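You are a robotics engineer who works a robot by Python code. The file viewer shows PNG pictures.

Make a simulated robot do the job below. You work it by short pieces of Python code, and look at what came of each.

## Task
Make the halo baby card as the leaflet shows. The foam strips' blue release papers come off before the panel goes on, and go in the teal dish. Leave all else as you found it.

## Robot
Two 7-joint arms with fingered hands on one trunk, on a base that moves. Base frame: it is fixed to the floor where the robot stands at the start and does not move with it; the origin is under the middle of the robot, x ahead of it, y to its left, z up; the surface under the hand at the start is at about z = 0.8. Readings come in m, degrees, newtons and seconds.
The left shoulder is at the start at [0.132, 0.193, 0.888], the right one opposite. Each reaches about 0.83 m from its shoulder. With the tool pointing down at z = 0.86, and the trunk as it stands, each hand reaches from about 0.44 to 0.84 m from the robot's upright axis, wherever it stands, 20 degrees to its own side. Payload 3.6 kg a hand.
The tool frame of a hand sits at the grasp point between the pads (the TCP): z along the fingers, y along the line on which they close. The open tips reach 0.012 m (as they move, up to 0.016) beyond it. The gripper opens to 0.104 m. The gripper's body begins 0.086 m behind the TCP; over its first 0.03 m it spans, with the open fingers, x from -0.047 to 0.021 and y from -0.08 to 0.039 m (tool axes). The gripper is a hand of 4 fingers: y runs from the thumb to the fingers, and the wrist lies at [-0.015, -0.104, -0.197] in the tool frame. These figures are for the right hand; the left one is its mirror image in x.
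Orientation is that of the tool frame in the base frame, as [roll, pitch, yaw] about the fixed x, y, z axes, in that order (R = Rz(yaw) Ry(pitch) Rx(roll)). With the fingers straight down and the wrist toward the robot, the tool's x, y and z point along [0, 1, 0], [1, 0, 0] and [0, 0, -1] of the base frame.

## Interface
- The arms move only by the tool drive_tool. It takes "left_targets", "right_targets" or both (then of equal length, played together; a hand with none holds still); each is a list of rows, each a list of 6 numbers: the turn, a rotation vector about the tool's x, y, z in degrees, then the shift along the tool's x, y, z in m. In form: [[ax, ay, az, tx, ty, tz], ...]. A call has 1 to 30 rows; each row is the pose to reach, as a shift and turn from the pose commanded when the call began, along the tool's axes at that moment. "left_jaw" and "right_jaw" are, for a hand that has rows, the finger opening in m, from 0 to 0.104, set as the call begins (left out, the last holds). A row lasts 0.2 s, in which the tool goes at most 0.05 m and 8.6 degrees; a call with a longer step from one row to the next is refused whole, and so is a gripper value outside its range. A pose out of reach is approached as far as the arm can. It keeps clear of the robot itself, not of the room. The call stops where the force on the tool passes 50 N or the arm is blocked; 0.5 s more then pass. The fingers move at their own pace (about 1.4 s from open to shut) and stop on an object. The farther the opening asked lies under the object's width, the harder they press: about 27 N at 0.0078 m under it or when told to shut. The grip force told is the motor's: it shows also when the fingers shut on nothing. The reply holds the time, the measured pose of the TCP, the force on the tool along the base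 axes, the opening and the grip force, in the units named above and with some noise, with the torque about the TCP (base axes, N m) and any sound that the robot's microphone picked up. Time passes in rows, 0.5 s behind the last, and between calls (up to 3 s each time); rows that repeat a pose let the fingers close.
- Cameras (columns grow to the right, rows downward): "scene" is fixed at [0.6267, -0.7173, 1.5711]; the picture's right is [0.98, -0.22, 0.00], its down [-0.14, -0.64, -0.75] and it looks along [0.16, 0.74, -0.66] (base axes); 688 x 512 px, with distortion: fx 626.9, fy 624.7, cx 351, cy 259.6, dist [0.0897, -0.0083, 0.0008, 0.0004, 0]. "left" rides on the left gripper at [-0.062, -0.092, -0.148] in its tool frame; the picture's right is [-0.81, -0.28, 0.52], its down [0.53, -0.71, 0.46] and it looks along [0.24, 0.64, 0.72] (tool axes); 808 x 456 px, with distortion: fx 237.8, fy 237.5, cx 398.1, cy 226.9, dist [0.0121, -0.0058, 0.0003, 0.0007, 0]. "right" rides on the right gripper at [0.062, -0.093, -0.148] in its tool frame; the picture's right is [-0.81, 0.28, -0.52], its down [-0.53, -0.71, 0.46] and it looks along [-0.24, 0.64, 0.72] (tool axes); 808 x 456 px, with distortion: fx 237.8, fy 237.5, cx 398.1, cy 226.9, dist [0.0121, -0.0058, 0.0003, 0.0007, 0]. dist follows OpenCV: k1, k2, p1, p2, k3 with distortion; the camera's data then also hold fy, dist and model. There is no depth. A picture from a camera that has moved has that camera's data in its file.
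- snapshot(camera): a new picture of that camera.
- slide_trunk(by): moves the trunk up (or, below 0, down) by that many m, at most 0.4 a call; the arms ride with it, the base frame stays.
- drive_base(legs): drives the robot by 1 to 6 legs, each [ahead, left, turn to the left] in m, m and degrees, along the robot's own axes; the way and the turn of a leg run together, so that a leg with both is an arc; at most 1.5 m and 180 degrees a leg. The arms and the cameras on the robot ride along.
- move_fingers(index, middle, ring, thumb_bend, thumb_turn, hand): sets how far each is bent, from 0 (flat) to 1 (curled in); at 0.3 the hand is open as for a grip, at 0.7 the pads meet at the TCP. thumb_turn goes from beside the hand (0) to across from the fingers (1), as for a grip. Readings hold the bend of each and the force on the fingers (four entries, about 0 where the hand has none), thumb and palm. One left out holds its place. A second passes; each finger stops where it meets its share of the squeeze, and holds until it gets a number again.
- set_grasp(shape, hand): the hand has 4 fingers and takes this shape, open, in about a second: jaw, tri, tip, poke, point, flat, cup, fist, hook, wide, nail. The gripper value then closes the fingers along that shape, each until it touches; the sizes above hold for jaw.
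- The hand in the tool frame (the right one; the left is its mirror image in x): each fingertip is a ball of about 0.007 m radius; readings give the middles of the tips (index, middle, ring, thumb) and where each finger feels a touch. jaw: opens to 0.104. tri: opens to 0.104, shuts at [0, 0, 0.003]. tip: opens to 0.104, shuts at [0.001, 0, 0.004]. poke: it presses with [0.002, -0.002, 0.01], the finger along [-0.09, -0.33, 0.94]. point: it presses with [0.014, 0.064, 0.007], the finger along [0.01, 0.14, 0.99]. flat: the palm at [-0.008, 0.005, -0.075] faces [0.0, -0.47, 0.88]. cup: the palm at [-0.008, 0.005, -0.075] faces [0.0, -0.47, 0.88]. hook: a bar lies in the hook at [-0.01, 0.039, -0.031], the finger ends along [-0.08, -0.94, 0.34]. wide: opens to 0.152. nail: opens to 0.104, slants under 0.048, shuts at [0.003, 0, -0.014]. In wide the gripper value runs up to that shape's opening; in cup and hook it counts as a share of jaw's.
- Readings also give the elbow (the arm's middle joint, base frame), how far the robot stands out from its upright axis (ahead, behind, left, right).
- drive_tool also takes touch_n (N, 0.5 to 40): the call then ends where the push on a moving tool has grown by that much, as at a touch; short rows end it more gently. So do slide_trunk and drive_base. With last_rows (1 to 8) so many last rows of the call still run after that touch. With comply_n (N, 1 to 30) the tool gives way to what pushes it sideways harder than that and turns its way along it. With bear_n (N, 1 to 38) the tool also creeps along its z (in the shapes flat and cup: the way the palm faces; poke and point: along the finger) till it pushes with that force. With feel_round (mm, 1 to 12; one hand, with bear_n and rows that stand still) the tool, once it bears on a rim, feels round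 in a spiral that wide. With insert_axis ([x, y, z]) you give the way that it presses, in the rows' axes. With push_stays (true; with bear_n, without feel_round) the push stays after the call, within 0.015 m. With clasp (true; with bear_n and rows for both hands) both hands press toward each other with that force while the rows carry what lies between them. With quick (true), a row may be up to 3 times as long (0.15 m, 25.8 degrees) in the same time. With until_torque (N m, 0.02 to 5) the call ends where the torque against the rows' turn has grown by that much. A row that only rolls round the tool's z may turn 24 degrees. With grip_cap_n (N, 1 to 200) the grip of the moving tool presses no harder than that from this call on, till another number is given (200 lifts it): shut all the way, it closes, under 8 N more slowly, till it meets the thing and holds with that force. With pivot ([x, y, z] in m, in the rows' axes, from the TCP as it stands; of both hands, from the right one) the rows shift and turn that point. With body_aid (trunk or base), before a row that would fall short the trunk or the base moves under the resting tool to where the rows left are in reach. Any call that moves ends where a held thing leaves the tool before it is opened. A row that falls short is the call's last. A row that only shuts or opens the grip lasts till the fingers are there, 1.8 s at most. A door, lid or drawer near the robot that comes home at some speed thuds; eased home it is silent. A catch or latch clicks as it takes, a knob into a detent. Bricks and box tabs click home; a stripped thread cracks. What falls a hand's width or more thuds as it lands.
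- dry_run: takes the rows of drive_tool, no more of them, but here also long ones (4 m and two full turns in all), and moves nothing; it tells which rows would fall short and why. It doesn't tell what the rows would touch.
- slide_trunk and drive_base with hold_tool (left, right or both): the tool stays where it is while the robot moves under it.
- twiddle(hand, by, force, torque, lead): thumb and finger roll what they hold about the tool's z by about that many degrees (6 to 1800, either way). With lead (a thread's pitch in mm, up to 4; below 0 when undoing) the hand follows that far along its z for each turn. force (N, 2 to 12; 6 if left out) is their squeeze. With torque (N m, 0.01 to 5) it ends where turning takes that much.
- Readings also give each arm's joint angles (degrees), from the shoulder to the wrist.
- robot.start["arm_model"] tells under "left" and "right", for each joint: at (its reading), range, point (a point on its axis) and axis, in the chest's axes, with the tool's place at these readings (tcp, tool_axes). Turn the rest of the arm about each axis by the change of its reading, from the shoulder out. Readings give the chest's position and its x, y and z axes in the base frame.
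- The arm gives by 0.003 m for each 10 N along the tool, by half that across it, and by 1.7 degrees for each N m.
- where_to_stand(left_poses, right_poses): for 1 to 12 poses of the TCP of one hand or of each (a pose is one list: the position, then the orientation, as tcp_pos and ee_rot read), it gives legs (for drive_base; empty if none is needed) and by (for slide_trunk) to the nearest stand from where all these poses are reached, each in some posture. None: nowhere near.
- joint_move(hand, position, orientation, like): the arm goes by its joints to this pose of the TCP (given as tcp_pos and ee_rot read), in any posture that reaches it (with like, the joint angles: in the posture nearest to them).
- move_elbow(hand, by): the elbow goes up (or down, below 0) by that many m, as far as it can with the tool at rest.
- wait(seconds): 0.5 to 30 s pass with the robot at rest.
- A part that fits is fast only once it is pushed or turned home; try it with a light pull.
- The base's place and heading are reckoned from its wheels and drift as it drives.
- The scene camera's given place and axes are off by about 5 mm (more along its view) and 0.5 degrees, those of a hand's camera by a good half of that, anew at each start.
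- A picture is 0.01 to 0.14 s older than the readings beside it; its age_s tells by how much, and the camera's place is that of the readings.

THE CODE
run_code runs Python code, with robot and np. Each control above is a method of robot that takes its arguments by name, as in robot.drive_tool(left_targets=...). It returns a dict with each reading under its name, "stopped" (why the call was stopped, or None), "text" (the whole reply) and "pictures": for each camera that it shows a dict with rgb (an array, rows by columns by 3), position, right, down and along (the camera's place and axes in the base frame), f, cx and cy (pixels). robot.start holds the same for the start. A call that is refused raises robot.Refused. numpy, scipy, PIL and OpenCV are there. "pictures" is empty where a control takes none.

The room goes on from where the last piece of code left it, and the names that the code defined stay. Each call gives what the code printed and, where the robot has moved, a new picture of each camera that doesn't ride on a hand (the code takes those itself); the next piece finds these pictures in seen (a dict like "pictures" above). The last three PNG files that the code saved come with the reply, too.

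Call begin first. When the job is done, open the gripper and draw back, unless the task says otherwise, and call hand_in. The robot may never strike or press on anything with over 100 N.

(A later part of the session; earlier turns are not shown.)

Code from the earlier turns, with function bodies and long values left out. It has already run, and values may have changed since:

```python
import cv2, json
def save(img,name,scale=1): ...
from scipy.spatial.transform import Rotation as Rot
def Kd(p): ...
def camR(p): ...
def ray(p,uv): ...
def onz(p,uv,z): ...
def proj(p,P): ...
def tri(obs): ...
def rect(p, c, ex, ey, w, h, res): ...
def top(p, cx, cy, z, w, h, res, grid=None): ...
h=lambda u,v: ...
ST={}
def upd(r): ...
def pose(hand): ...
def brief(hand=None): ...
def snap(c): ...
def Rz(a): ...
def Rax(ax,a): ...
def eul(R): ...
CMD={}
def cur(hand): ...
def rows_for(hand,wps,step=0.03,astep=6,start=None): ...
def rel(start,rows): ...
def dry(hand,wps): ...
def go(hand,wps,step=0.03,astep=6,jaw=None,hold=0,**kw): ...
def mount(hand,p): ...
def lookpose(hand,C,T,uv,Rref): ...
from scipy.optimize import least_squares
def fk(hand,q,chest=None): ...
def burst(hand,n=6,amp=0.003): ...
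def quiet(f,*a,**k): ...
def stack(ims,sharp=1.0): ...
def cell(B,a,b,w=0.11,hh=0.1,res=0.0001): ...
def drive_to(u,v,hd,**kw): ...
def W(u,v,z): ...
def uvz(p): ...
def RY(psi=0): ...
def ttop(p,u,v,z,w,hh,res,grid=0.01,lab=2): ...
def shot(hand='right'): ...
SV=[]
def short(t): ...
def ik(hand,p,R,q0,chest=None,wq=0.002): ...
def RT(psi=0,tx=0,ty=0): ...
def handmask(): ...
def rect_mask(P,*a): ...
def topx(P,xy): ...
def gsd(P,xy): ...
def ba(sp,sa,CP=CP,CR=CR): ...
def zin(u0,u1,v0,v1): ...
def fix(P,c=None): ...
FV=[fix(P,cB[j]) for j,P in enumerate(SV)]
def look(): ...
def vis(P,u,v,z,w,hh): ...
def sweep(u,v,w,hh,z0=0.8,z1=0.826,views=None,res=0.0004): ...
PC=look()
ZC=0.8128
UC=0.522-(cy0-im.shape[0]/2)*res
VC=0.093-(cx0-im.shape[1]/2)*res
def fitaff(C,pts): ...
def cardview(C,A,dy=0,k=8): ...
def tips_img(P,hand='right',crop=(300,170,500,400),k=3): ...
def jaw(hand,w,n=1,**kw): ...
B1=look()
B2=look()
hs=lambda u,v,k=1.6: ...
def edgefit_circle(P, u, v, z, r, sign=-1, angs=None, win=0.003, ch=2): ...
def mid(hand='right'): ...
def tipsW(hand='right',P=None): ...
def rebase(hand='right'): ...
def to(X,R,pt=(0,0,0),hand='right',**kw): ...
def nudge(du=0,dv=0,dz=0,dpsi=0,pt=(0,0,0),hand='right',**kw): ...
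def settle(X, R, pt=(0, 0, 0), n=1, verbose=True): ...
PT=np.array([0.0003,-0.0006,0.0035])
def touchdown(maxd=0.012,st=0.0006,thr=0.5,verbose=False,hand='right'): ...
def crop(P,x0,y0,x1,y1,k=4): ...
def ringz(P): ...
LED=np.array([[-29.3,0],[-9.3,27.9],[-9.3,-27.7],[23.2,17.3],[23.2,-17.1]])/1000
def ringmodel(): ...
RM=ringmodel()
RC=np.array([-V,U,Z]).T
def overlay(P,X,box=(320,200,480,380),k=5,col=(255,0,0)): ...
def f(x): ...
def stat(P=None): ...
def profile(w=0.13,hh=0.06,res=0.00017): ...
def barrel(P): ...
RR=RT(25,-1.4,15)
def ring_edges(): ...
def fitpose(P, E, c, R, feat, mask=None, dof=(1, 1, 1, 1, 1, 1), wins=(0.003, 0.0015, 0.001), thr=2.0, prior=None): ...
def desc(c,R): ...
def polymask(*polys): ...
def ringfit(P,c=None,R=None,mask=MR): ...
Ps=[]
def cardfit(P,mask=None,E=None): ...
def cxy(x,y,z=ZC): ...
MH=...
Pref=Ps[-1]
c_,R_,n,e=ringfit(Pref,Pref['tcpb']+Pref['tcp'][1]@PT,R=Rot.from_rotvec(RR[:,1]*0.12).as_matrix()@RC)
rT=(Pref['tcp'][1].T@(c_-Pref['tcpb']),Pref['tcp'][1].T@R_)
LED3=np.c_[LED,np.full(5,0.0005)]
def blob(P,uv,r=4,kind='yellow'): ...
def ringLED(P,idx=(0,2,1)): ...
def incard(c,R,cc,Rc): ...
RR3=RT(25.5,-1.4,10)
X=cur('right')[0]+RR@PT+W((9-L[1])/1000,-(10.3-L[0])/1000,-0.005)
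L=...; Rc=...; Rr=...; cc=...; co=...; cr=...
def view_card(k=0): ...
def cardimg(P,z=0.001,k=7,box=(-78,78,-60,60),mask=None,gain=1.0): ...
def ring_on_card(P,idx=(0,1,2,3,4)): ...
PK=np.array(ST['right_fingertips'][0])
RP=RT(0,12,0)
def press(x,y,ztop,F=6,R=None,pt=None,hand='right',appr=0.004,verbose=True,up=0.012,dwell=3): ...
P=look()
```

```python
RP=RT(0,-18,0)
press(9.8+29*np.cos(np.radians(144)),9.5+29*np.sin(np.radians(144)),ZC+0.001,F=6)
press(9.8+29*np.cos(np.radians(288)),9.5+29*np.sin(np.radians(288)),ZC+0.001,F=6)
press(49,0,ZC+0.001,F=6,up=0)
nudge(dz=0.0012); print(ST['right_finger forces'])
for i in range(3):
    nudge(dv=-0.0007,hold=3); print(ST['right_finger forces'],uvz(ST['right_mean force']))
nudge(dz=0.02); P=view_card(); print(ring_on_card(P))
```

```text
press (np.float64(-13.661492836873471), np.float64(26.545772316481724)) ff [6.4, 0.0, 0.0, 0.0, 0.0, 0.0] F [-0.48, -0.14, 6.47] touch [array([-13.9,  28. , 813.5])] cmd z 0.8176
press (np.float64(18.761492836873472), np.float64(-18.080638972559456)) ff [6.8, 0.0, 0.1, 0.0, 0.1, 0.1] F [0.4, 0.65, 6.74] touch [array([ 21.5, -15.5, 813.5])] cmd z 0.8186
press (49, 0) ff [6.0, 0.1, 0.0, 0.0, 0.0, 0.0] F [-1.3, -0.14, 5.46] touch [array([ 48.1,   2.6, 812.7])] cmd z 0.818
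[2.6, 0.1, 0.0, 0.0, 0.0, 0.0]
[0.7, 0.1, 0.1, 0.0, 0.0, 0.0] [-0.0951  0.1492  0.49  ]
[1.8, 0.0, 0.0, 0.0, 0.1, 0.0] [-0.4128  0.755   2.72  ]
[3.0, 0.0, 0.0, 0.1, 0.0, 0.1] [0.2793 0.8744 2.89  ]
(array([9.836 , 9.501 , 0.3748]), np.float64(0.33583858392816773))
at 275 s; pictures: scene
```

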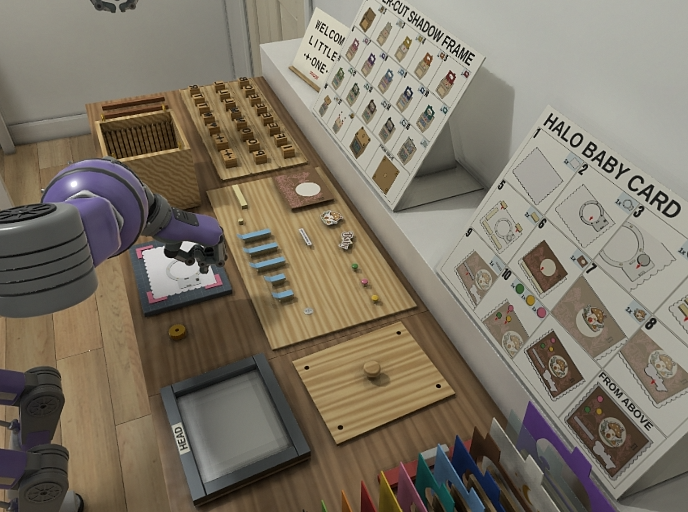

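```python
upd(robot.set_grasp(shape='nail',hand='right')); jaw('right',0.03,2)
to(W(0.555,0.0,0.835),RY(0)); H1=look(); to(W(0.60,0.0,0.85),RY(0)); H2=look()
to(W(0.66,-0.10,0.86),RY(0)); to(W(0.755,-0.15,0.835),RY(0)); K1=look(); Kb=[]
for i in range(4):
    nudge(du=0.0011,dv=0.0007*(-1)**i); Kb.append(look())
to(W(0.70,-0.15,0.835),RY(0)); K2=look()
for Q in (K1,K2,FV[1],FV[8]):
    for z in (0.8075,):
        print(edgefit_circle(Q,0.705,-0.098,z,0.008,win=0.004))
im=stack([ttop(Q,0.705,-0.098,0.8075,0.03,0.03,0.00005,grid=None) for Q in Kb],0.7)
save(np.hstack([im,ttop(K2,0.705,-0.098,0.8075,0.03,0.03,0.00005,0.005)]),'t0.png')
save(np.hstack([cardimg(Q,k=16,box=(30,70,-14,32)) for Q in (H1,H2)]),'t1.png')
```

```text
[ 0.7038 -0.1     0.0077  0.1276 90.    ]
[ 0.7038 -0.1     0.0076  0.1364 90.    ]
[ 0.7036 -0.0997  0.0074  0.135  36.    ]
[ 0.704  -0.1008  0.0077  0.1871 90.    ]
at 286 s; pictures: scene, t0.png, t1.png
```

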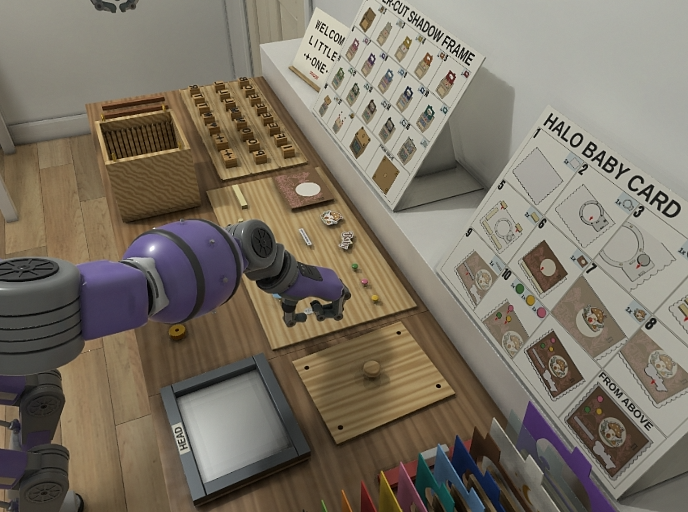

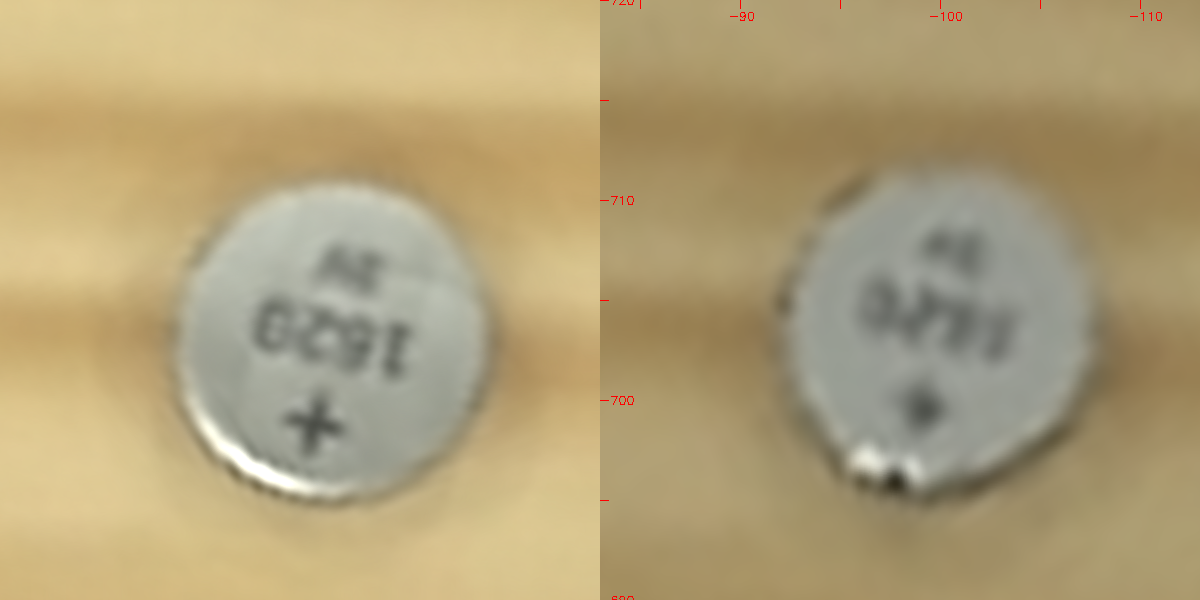

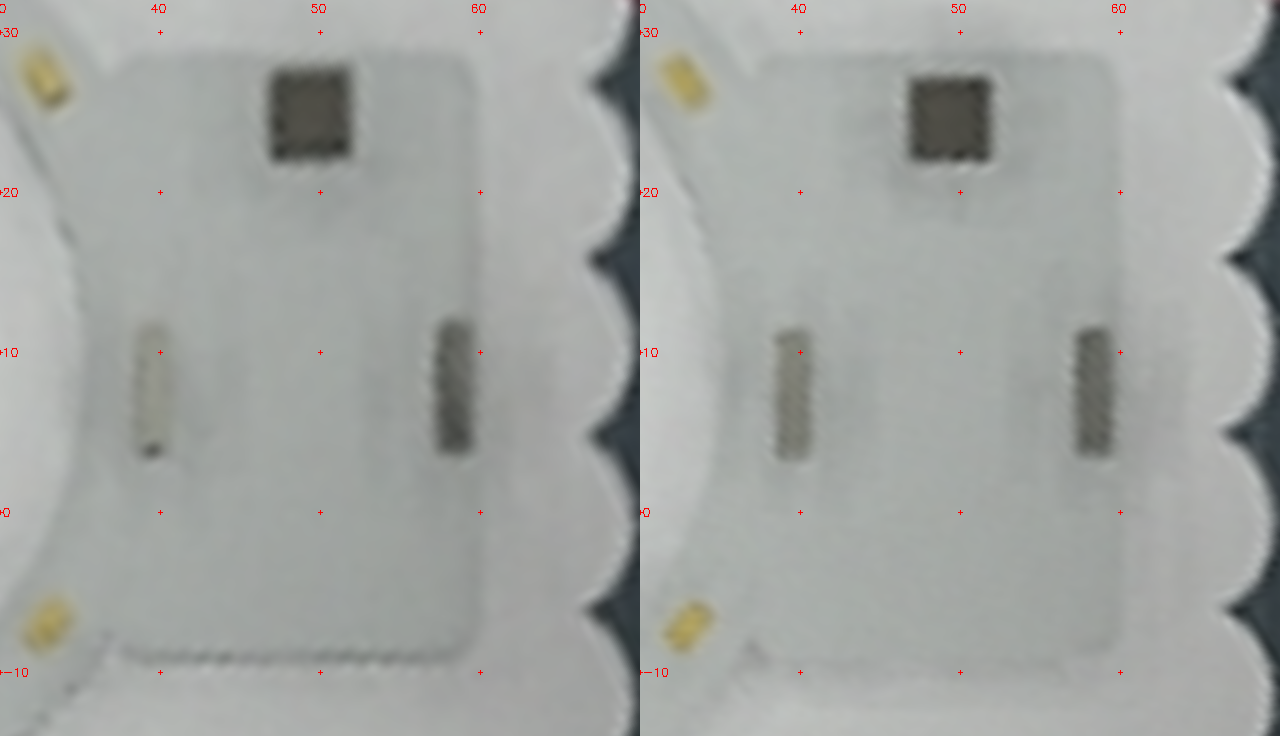

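```python
CELL=np.array([0.7037,-0.1000]); RN=RT(25,-1.2,0); PN=np.array([0.0028,0,-0.0063])
jaw('right',0.026,3); print(ST['right_fingertips'])
to(W(*CELL,0.84),RN,PN); settle(W(*CELL,0.82),RN,PN); to(W(*CELL,0.8095),RN,PN,step=0.005)
P=look(); c=edgefit_circle(P,*CELL,0.8075,0.0077,win=0.003); X=uvz(P['tcpb']+P['tcp'][1]@PN); print(c,X)
save(crop(P,340,210,470,340,6),'t0.png')
```

```text
[[0.0021, 0.0213, -0.0143], [-0.0091, -0.0043, -0.0472], [-0.0238, -0.007, -0.0558], [0.0023, -0.0208, -0.0151]]
  off [ 0.0516 -1.2212 20.3416] 0.33
[ 0.7035 -0.0995  0.0079  0.1829 35.    ] [ 0.7034 -0.1     0.809 ]
at 291 s; pictures: scene, t0.png
```

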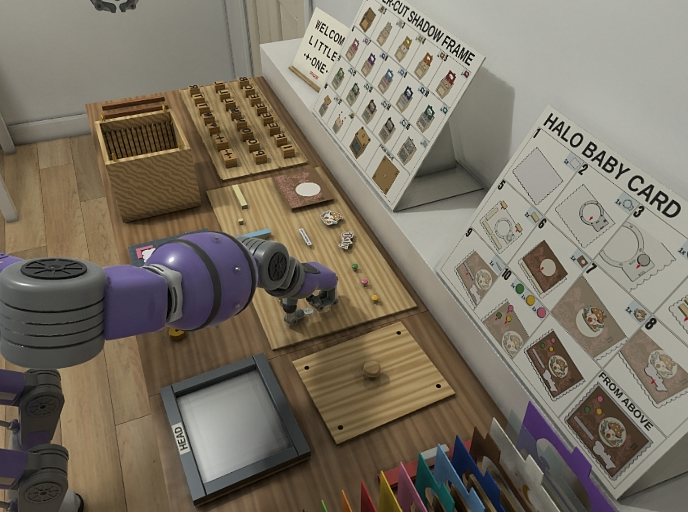

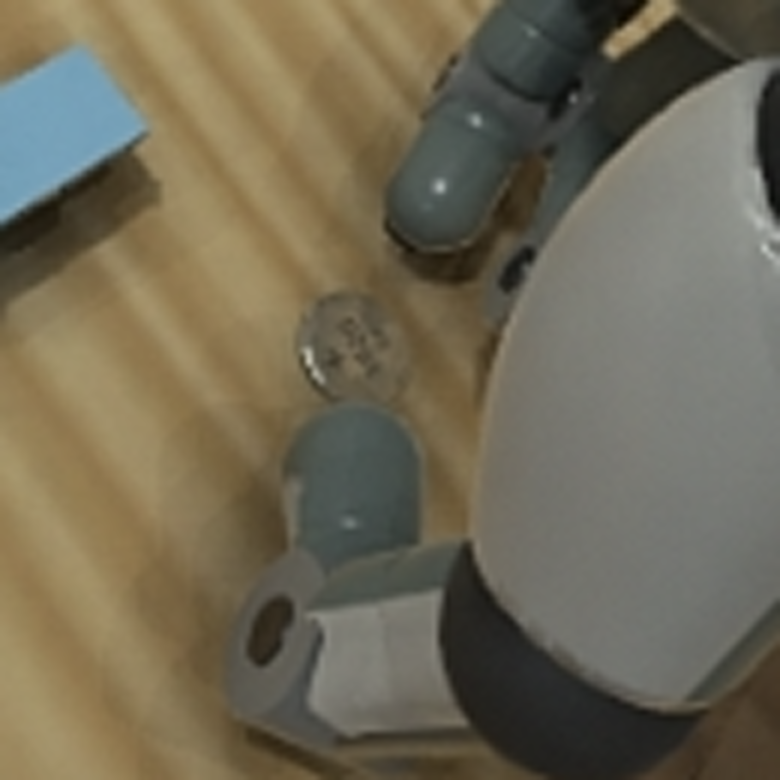

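```python
nudge(dv=0.0003,dz=-0.002)
r=upd(robot.drive_tool(right_targets=[[0]*6]*6,bear_n=3)); CMD['right']=None; P=look(); stat(P); print('nail z',uvz(P['tcpb']+P['tcp'][1]@PN))
r=upd(robot.drive_tool(right_targets=[[0]*6]*7,right_jaw=0.0,bear_n=3,grip_cap_n=5)); CMD['right']=None; P1=look(); stat(P1); print(ST['right_fingertips'],ST['right_grip_force'])
nudge(dz=0.016,step=0.008,hold=2); P2=look(); stat(P2); print(ST['right_fingertips'])
save(np.hstack([crop(Q,350,220,450,330,6) for Q in (P1,P2)]),'t0.png')
```

```text
w 0.0261 ff [2.2, 0.0, 0.1, 0.0, 1.3, 0.1] F [-0.39, -0.4, 2.34] touch [[0.0064, 0.0161, -0.0067], [0.0002, -0.0215, -0.0074]] [ 0.7031 -0.1004  0.8138]
nail z [ 0.7034 -0.1001  0.8054]
w 0.0099 ff [6.9, 0.0, 0.0, 0.0, 5.8, 0.0] F [0.24, -0.47, 3.33] touch [[0.0039, 0.0069, -0.0073], [0.0025, -0.0091, -0.0084]] [ 0.7016 -0.1008  0.8137]
[[0.0039, 0.0105, -0.013], [-0.0086, -0.004, -0.0543], [-0.0245, -0.0071, -0.0612], [0.0026, -0.0139, -0.0154]] 4.9
w 0.0099 ff [3.4, 0.0, 0.1, 0.1, 3.3, 0.0] F [-0.27, 0.17, 0.13] touch [[0.0029, 0.0063, -0.0081], [0.0025, -0.0087, -0.0083]] [ 0.7009 -0.1007  0.8273]
[[0.0022, 0.0117, -0.0128], [-0.0086, -0.004, -0.0543], [-0.025, -0.0051, -0.0613], [0.0026, -0.0139, -0.0154]]
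at 295 s; pictures: scene, t0.png
```

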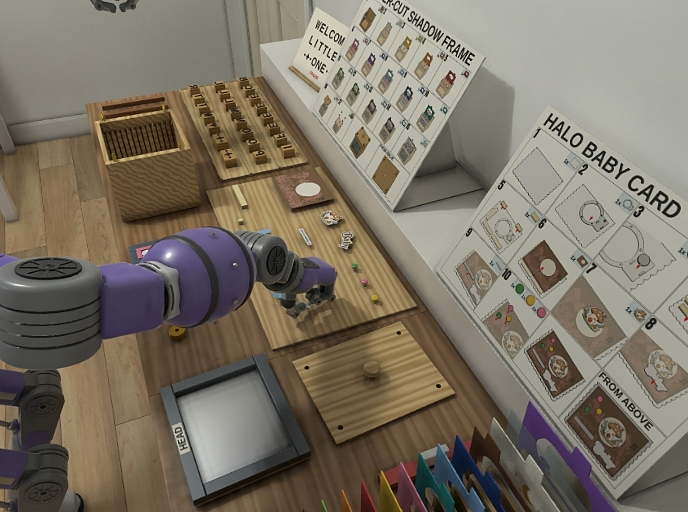

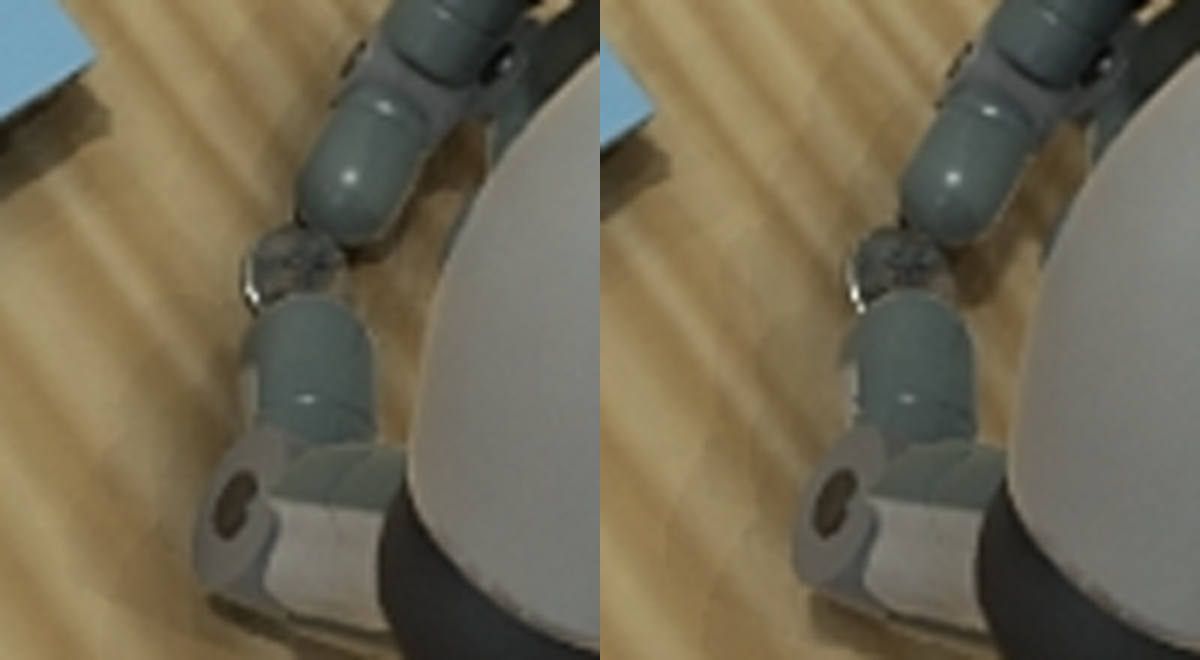

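```python
def circ3(c,r,n=60,R=RC):
    a=np.linspace(0,2*np.pi,n,endpoint=False); return c+np.c_[np.cos(a)*r,np.sin(a)*r,np.zeros(n)]@R.T
PCELL=np.array([0.0027,-0.0012,-0.0083])
to(W(0.69,-0.09,0.85),RN,PCELL,step=0.01); to(cxy(49,7.4,0.85),RN,PCELL,step=0.02); to(cxy(49,7.4,0.826),RN,PCELL,step=0.008,hold=2)
P=look(); stat(P); cc,Rc,n,e=cardfit(P,MH); print(desc(cc,Rc),n,e)
Xc=P['tcpb']+P['tcp'][1]@PCELL; print(Rc.T@(Xc-cc)*1000)
a=overlay(P,circ3(Xc,0.008),box=(370,235,430,295),k=12); b=overlay(P2,circ3(P2['tcpb']+P2['tcp'][1]@PCELL,0.008),box=(370,235,430,295),k=12)
save(np.hstack([a,b]),'t0.png')
```

```text
w 0.0099 ff [3.2, 0.1, 0.0, 0.0, 3.1, 0.0] F [-0.13, 0.25, -0.35] touch [[0.0039, 0.0069, -0.0067], [0.0031, -0.0095, -0.0079]] [0.5286 0.0437 0.8272]
uvz [0.5217 0.0916 0.8129] tilt(x,y) 0.0 0.0 yaw -0.1 200 0.10075991086348818
[48.0686  6.8889  8.7192]
at 301 s; pictures: scene, t0.png
```

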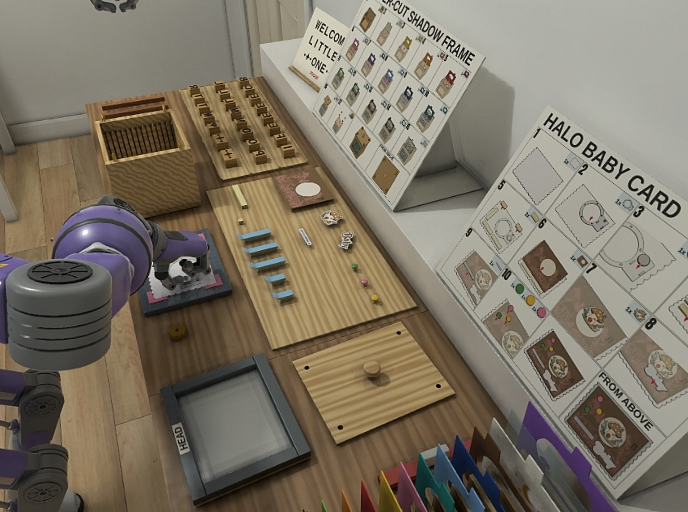

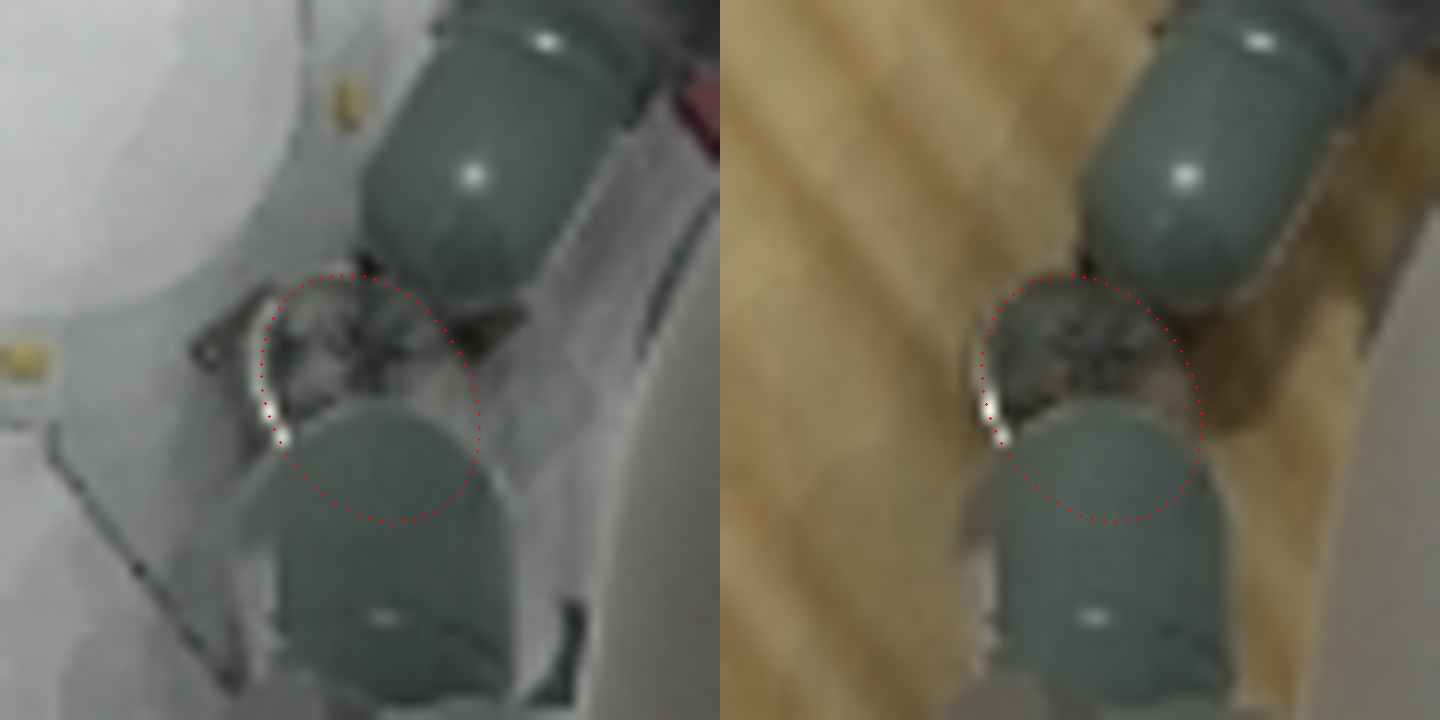

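```python
PCELL=np.array([0.0029,-0.0013,-0.0083])
def cardpos(pt,P=None,mask=MH):
    P=P or look(); cc,Rc,n,e=cardfit(P,mask); return Rc.T@(P['tcpb']+P['tcp'][1]@pt-cc)*1000,P
def servo(pt,tgt,n=3,tol=0.25,gain=1.0,mask=MH,verbose=True):
    for i in range(n+1):
        L,P=cardpos(pt,mask=mask); d=np.array(tgt)-L
        if verbose: print('  at',L,ST['right_finger forces'])
        if np.abs(d).max()<tol or i==n: return L,P
        d=d*gain/1000; nudge(du=d[1],dv=-d[0],dz=d[2],step=0.003,hold=2)
servo(PCELL,(49,7.4,6.0)); L,P=servo(PCELL,(49,7.4,4.2),n=2); stat(P)
save(overlay(P,circ3(P['tcpb']+P['tcp'][1]@PCELL,0.008),box=(370,235,430,295),k=12),'t0.png')
```

```text
at [47.9245  6.7205  8.7171] [3.2, 0.1, 0.0, 0.0, 3.1, 0.0]
  at [48.4632  7.5279  6.8391] [3.2, 0.1, 0.0, 0.1, 3.1, 0.0]
  at [48.4833  7.5747  6.9055] [3.2, 0.0, 0.0, 0.0, 3.0, 0.0]
  at [49.3169  7.1403  5.6865] [3.2, 0.1, 0.1, 0.1, 3.1, 0.0]
  at [49.3165  7.1322  5.6862] [3.2, 0.1, 0.1, 0.1, 3.1, 0.0]
  at [49.7216  7.7526  4.2379] [3.1, 0.1, 0.0, 0.0, 3.2, 0.1]
  at [49.1186  8.1898  4.4775] [3.2, 0.1, 0.0, 0.0, 3.2, 0.1]
w 0.0099 ff [3.2, 0.1, 0.0, 0.0, 3.2, 0.1] F [0.38, 0.2, -0.79] touch [[0.0033, 0.0074, -0.0063], [0.0029, -0.0091, -0.008]] [0.5305 0.0431 0.8237]
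at 304 s; pictures: scene, t0.png
```

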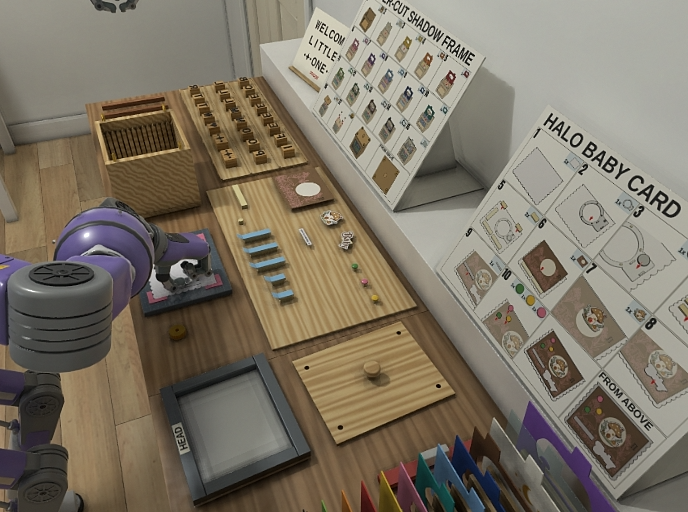

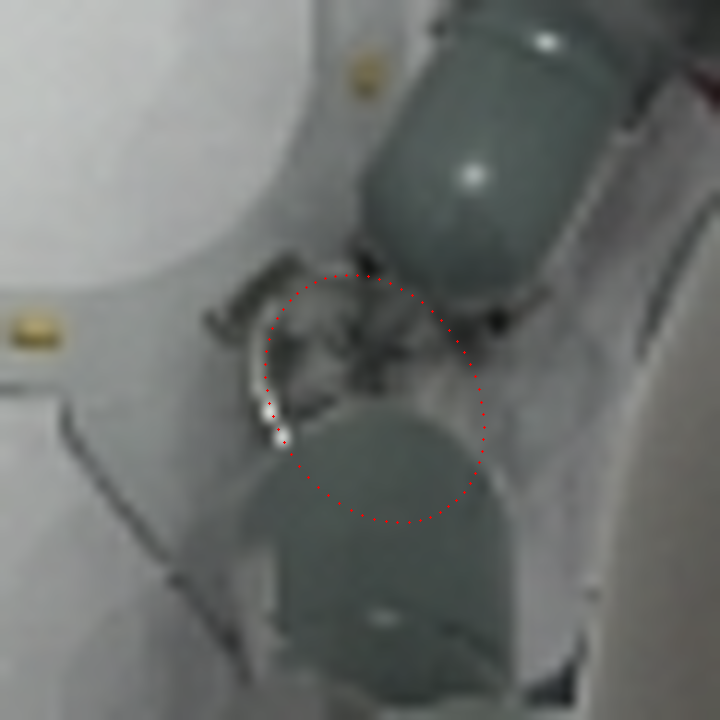

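```python
_F=[fix(Q) for Q in SV]+[PC,B1,B2,K1,K2,H1,H2,P1,P2]+Kb
RMT=Rot.from_matrix([Q['tcp'][1].T@camR(Q) for Q in _F]).mean().as_matrix(); CMT=np.mean([Q['tcp'][1].T@(Q['position']-Q['tcpb']) for Q in _F],0)
print(CMT,np.degrees((Rot.from_matrix([Q['tcp'][1].T@camR(Q)@RMT.T for Q in _F])).as_rotvec()).std(0))
def look():
    Q=fix(shot('right')); Q['tcp_read']=Q['tcp']; Rt=camR(Q)@RMT.T; Q['tcp']=(Q['tcp'][0],Rt); Q['tcpb']=Q['position']-Rt@CMT; return Q
L,P=cardpos(PCELL); print(L)
a=overlay(P,circ3(P['tcpb']+P['tcp'][1]@PCELL,0.008),box=(370,235,430,295),k=12)
for i in range(5):
    d=(np.array([49,7.4,0])-L)/1000*0.7; nudge(du=d[1],dv=-d[0],dz=-0.0006,hold=3); L,P=cardpos(PCELL); print(L); stat()
    if ST['right_mean force'][2]>1.0 or max(ST['right_finger forces'])>4: break
b=overlay(P,circ3(P['tcpb']+P['tcp'][1]@PCELL,0.008),box=(370,235,430,295),k=12)
save(np.hstack([a,b]),'t0.png')
```

```text
[ 0.0635 -0.0945 -0.1483] [0.0787 0.0931 0.0671]
[48.8604  8.0317  4.3351]
[48.4288  7.0209  3.5923]
w 0.0099 ff [3.5, 0.1, 0.1, 0.1, 3.3, 0.1] F [-0.01, -0.1, 0.37] touch [[0.0026, 0.0073, -0.0074], [0.0029, -0.0091, -0.0078]] 
[49.4975  7.0306  3.2055]
w 0.0102 ff [3.4, 0.0, 0.0, 0.0, 3.4, 0.1] F [-0.2, -0.1, 0.59] touch [[0.0026, 0.0072, -0.0085], [0.0033, -0.0085, -0.0082]] 
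[49.5061  7.0524  2.9333]
w 0.0103 ff [5.5, 0.1, 0.0, 0.0, 3.7, 0.1] F [0.37, -0.23, 1.6] touch [[0.0019, 0.0092, -0.0079], [0.0033, -0.0086, -0.0078]]
at 307 s; pictures: scene, t0.png
```

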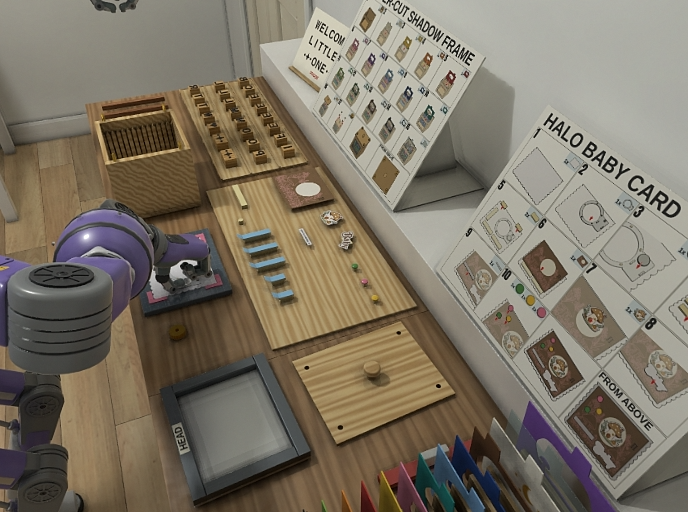

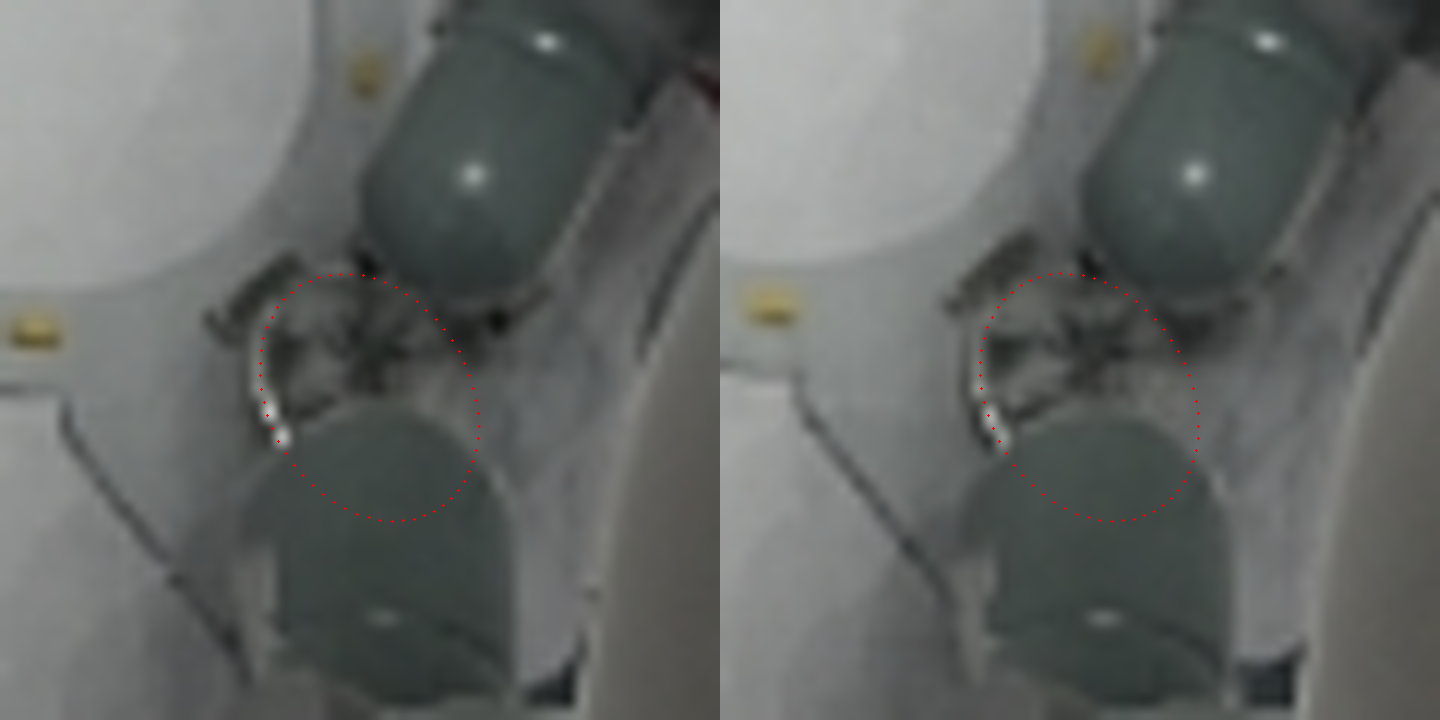

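```python
nudge(dz=0.0003); jaw('right',0.016,4); stat(); nudge(dz=0.02,step=0.005)
to(W(0.555,0.0,0.84),RY(0)); H1=look(); to(W(0.60,0.0,0.85),RY(0)); H2=look()
save(np.hstack([cardimg(Q,z=0.0028,k=16,box=(30,70,-14,32)) for Q in (H1,H2)]),'t1.png')
```

```text
w 0.0147 ff [1.5, 0.0, 0.0, 0.0, 0.0, 0.0] F [0.07, -0.11, 1.4] touch [[-0.0019, 0.015, -0.0076]]
at 312 s; pictures: scene, t1.png
```

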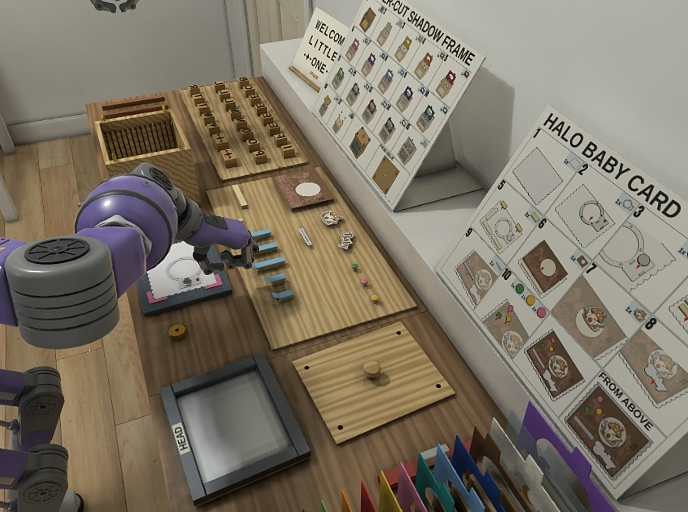

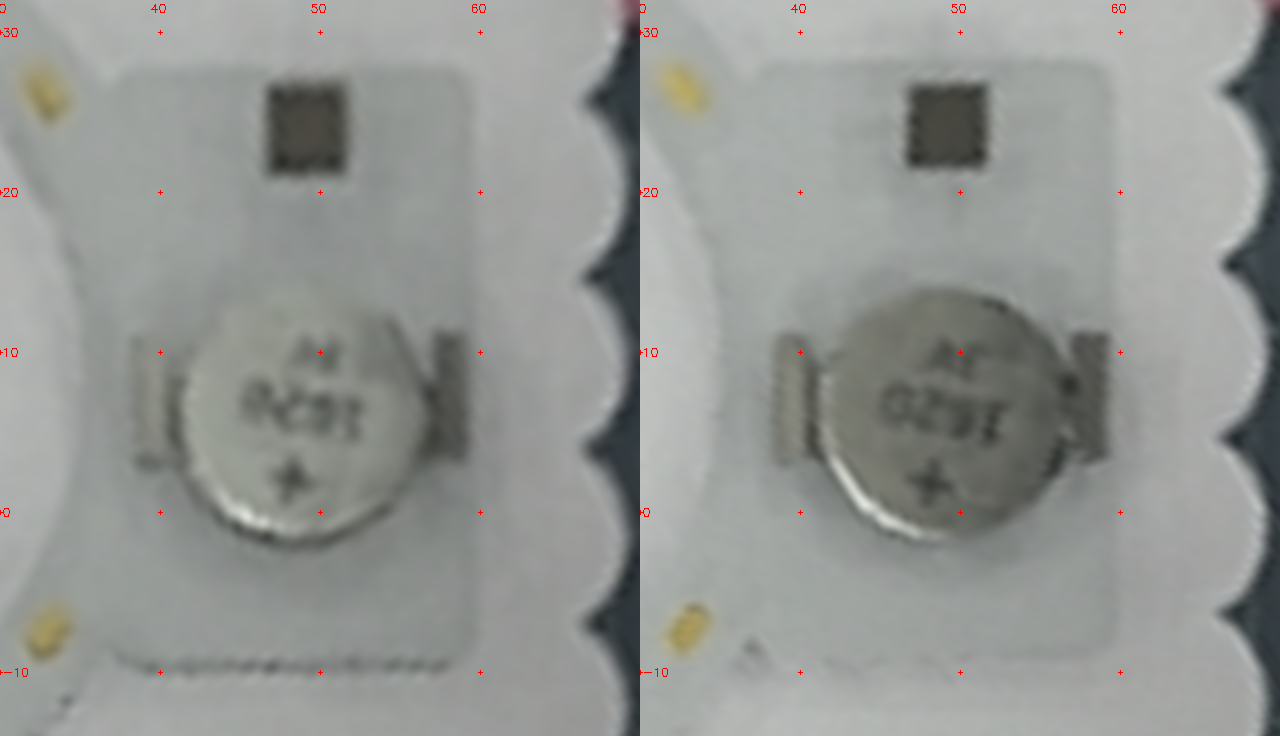

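```python
jaw('right',0.026,3); R0n=RT(0,-1.2,0); PTN=np.array([0.0022,-0.0158,-0.0066])
to(cxy(49,-4,0.83),R0n,PTN); settle(cxy(49,-4,0.822),R0n,PTN,verbose=False); L,P=servo(PTN,(49,-3.5,1.7),n=2,tol=0.35)
def cell_on_card(P):
    cc,Rc,n,e=cardfit(P,MH); return cc
for i in range(4):
    nudge(du=0.0007,hold=2); L,P=cardpos(PTN); print(L,ST['right_finger forces'],uvz(ST['right_mean force']))
    if L[1]>-0.9 or max(ST['right_finger forces'])>1.5: break
nudge(du=-0.002); nudge(dz=0.02,step=0.007)
to(W(0.60,0.0,0.85),RY(0)); H3=look()
save(np.hstack([cardimg(Q,z=0.0028,k=16,box=(30,70,-14,32)) for Q in (H2,H3)]),'t1.png')
```

```text
at [49.3579 -3.3184  9.3934] [0.0, 0.0, 0.0, 0.0, 0.0, 0.0]
  at [50.05   -3.6811  2.2333] [0.1, 0.1, 0.0, 0.0, 0.0, 0.0]
  at [48.4933 -3.5883  2.0976] [0.0, 0.0, 0.0, 0.0, 0.1, 0.1]
[48.7683 -2.7037  2.2689] [0.0, 0.1, 0.0, 0.1, 0.0, 0.0] [-0.0191 -0.3319  0.07  ]
[49.2143 -1.7378  2.1019] [0.0, 0.1, 0.0, 0.1, 0.1, 0.0] [ 0.3954 -0.061  -0.32  ]
[48.3617 -1.3129  2.4036] [0.0, 0.0, 0.0, 0.0, 0.1, 0.0] [ 0.1671  0.0817 -0.05  ]
[48.6879 -0.45    2.1451] [0.2, 0.1, 0.0, 0.0, 0.0, 0.1] [0.0724 0.0073 0.04  ]
at 322 s; pictures: scene, t1.png
```

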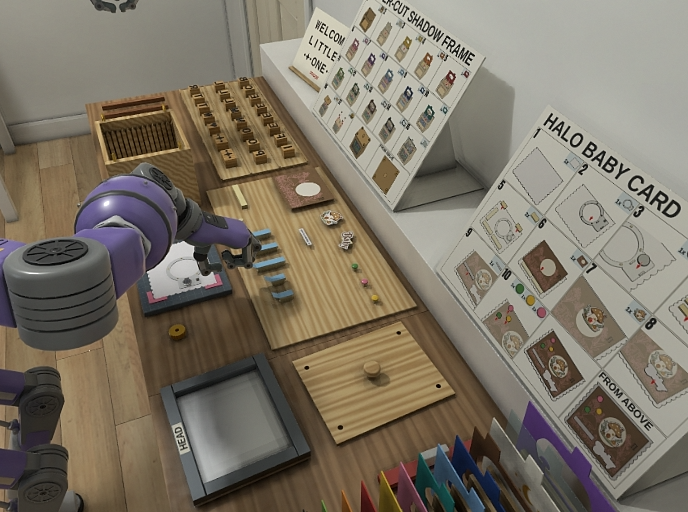

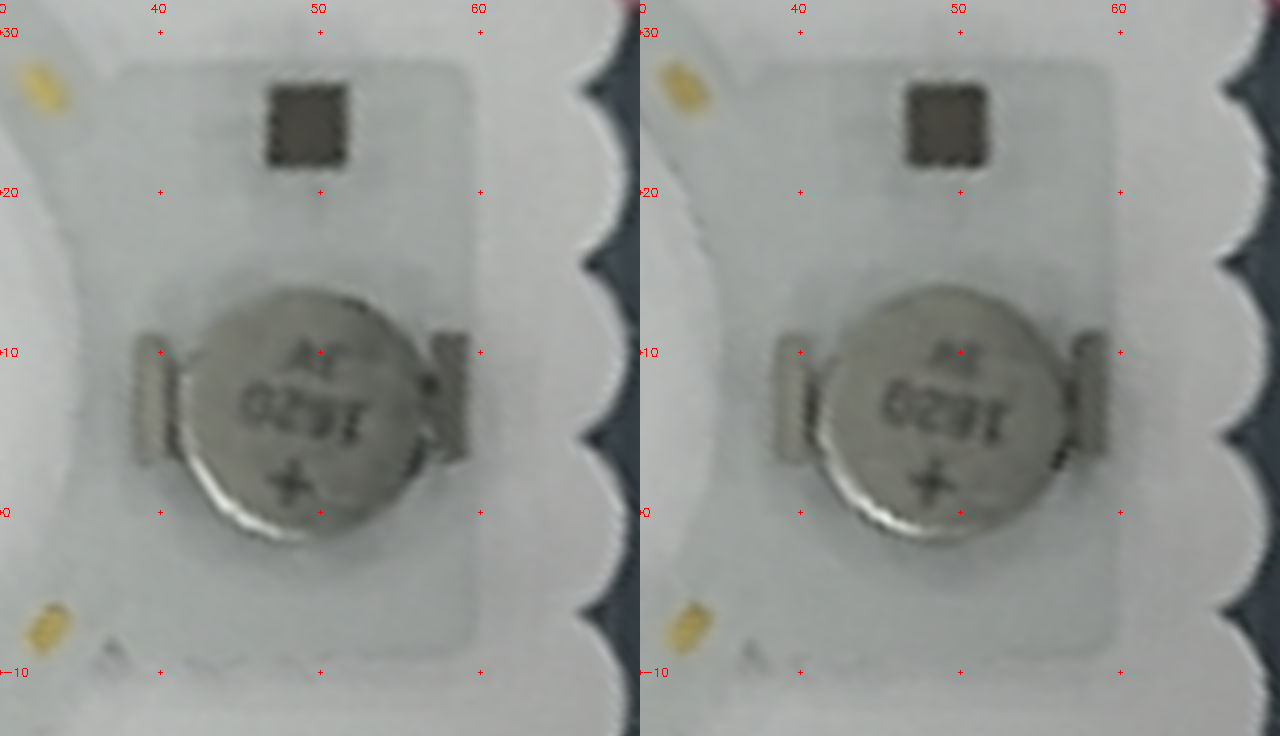

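```python
to(cxy(49,-3,0.83),R0n,PTN); settle(cxy(49,-3,0.820),R0n,PTN,verbose=False); L,P=servo(PTN,(49,-2.5,1.7),n=2,tol=0.35,verbose=False)
for i in range(7):
    nudge(du=0.0007,dz=(1.7-L[2])*0.0005,hold=2); L,P=cardpos(PTN); print(L,ST['right_finger forces'],uvz(ST['right_mean force']))
    if L[1]>0.1 or max(ST['right_finger forces'])>1.5: break
nudge(du=-0.002); nudge(dz=0.02,step=0.007)
to(W(0.60,0.0,0.85),RY(0)); H3=look()
save(np.hstack([cardimg(Q,z=0.0028,k=16,box=(30,70,-14,32)) for Q in (H2,H3)]),'t1.png')
```

```text
[49.5676 -1.1641  1.9592] [0.1, 0.0, 0.0, 0.0, 0.0, 0.0] [ 0.3966  0.2843 -0.56  ]
[48.7044 -0.8518  2.1391] [0.0, 0.0, 0.0, 0.1, 0.0, 0.1] [-0.1616 -0.164   0.34  ]
[49.0482  0.0988  1.8621] [0.1, 0.0, 0.1, 0.0, 0.0, 0.1] [-0.243   0.7956 -0.12  ]
[49.0975  0.1731  1.9275] [0.0, 0.1, 0.0, 0.0, 0.1, 0.0] [-0.0159 -0.0886 -0.2   ]
at 332 s; pictures: scene, t1.png
```

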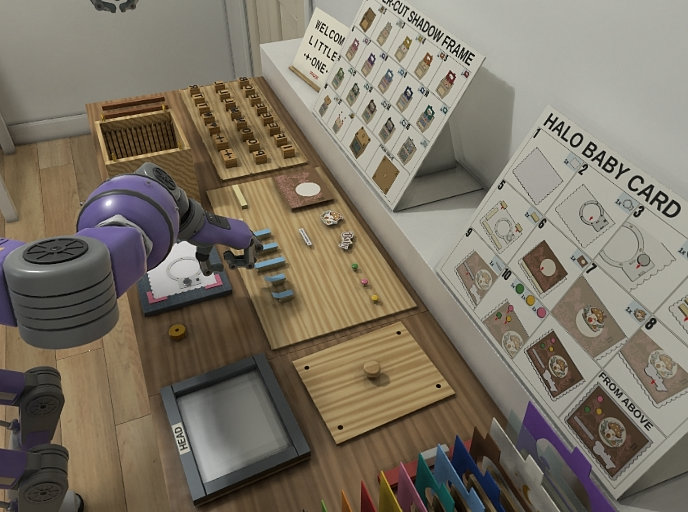

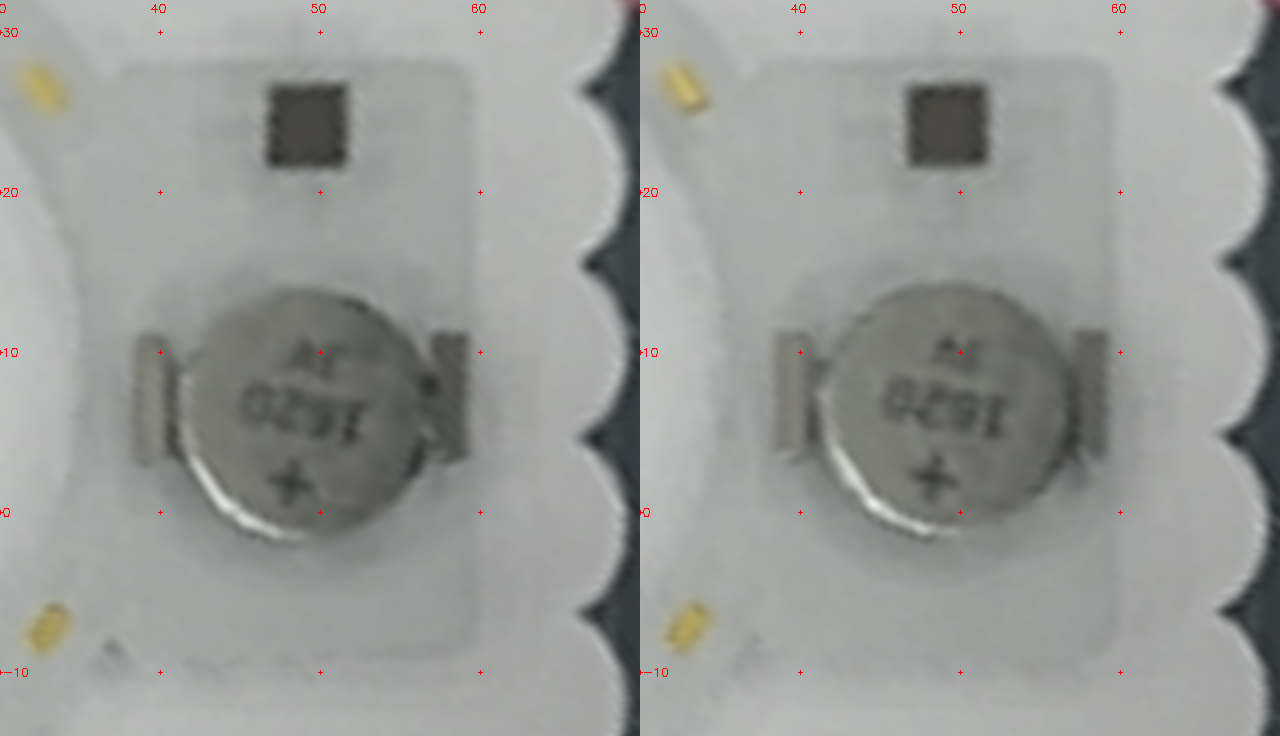

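```python
to(cxy(49,-3,0.83),R0n,PTN); settle(cxy(49,-2,0.820),R0n,PTN,verbose=False); L,P=servo(PTN,(49,-1.0,1.7),n=2,tol=0.35,verbose=False)
for i in range(7):
    nudge(du=0.0005,dz=(1.7-L[2])*0.0005,hold=2); L,P=cardpos(PTN)
    if L[1]>0.6 or max(ST['right_finger forces'])>1.5: break
print(L); nudge(du=-0.002); nudge(dz=0.02,step=0.007)
upd(robot.set_grasp(shape='poke',hand='right'))
to(W(0.60,0.0,0.86),RY(0)); H3=look()
press(49,5.5,ZC+0.003,F=9)
to(W(0.60,0.0,0.86),RY(0)); H4=look()
save(np.hstack([cardimg(Q,z=0.0028,k=16,box=(30,70,-14,32)) for Q in (H3,H4)]),'t1.png'); print(ring_on_card(H4))
```

```text
[48.6932  1.3166  1.7928]
press (49, 5.5) ff [9.8, 0.0, 0.0, 0.1, 0.0, 0.0] F [-0.12, -1.39, 9.61] touch [array([ 48.3,   7.1, 814.7])] cmd z 0.818
(array([9.8501, 9.4573, 0.353 ]), np.float64(0.4153090107052379))
at 354 s; pictures: scene, t1.png
```

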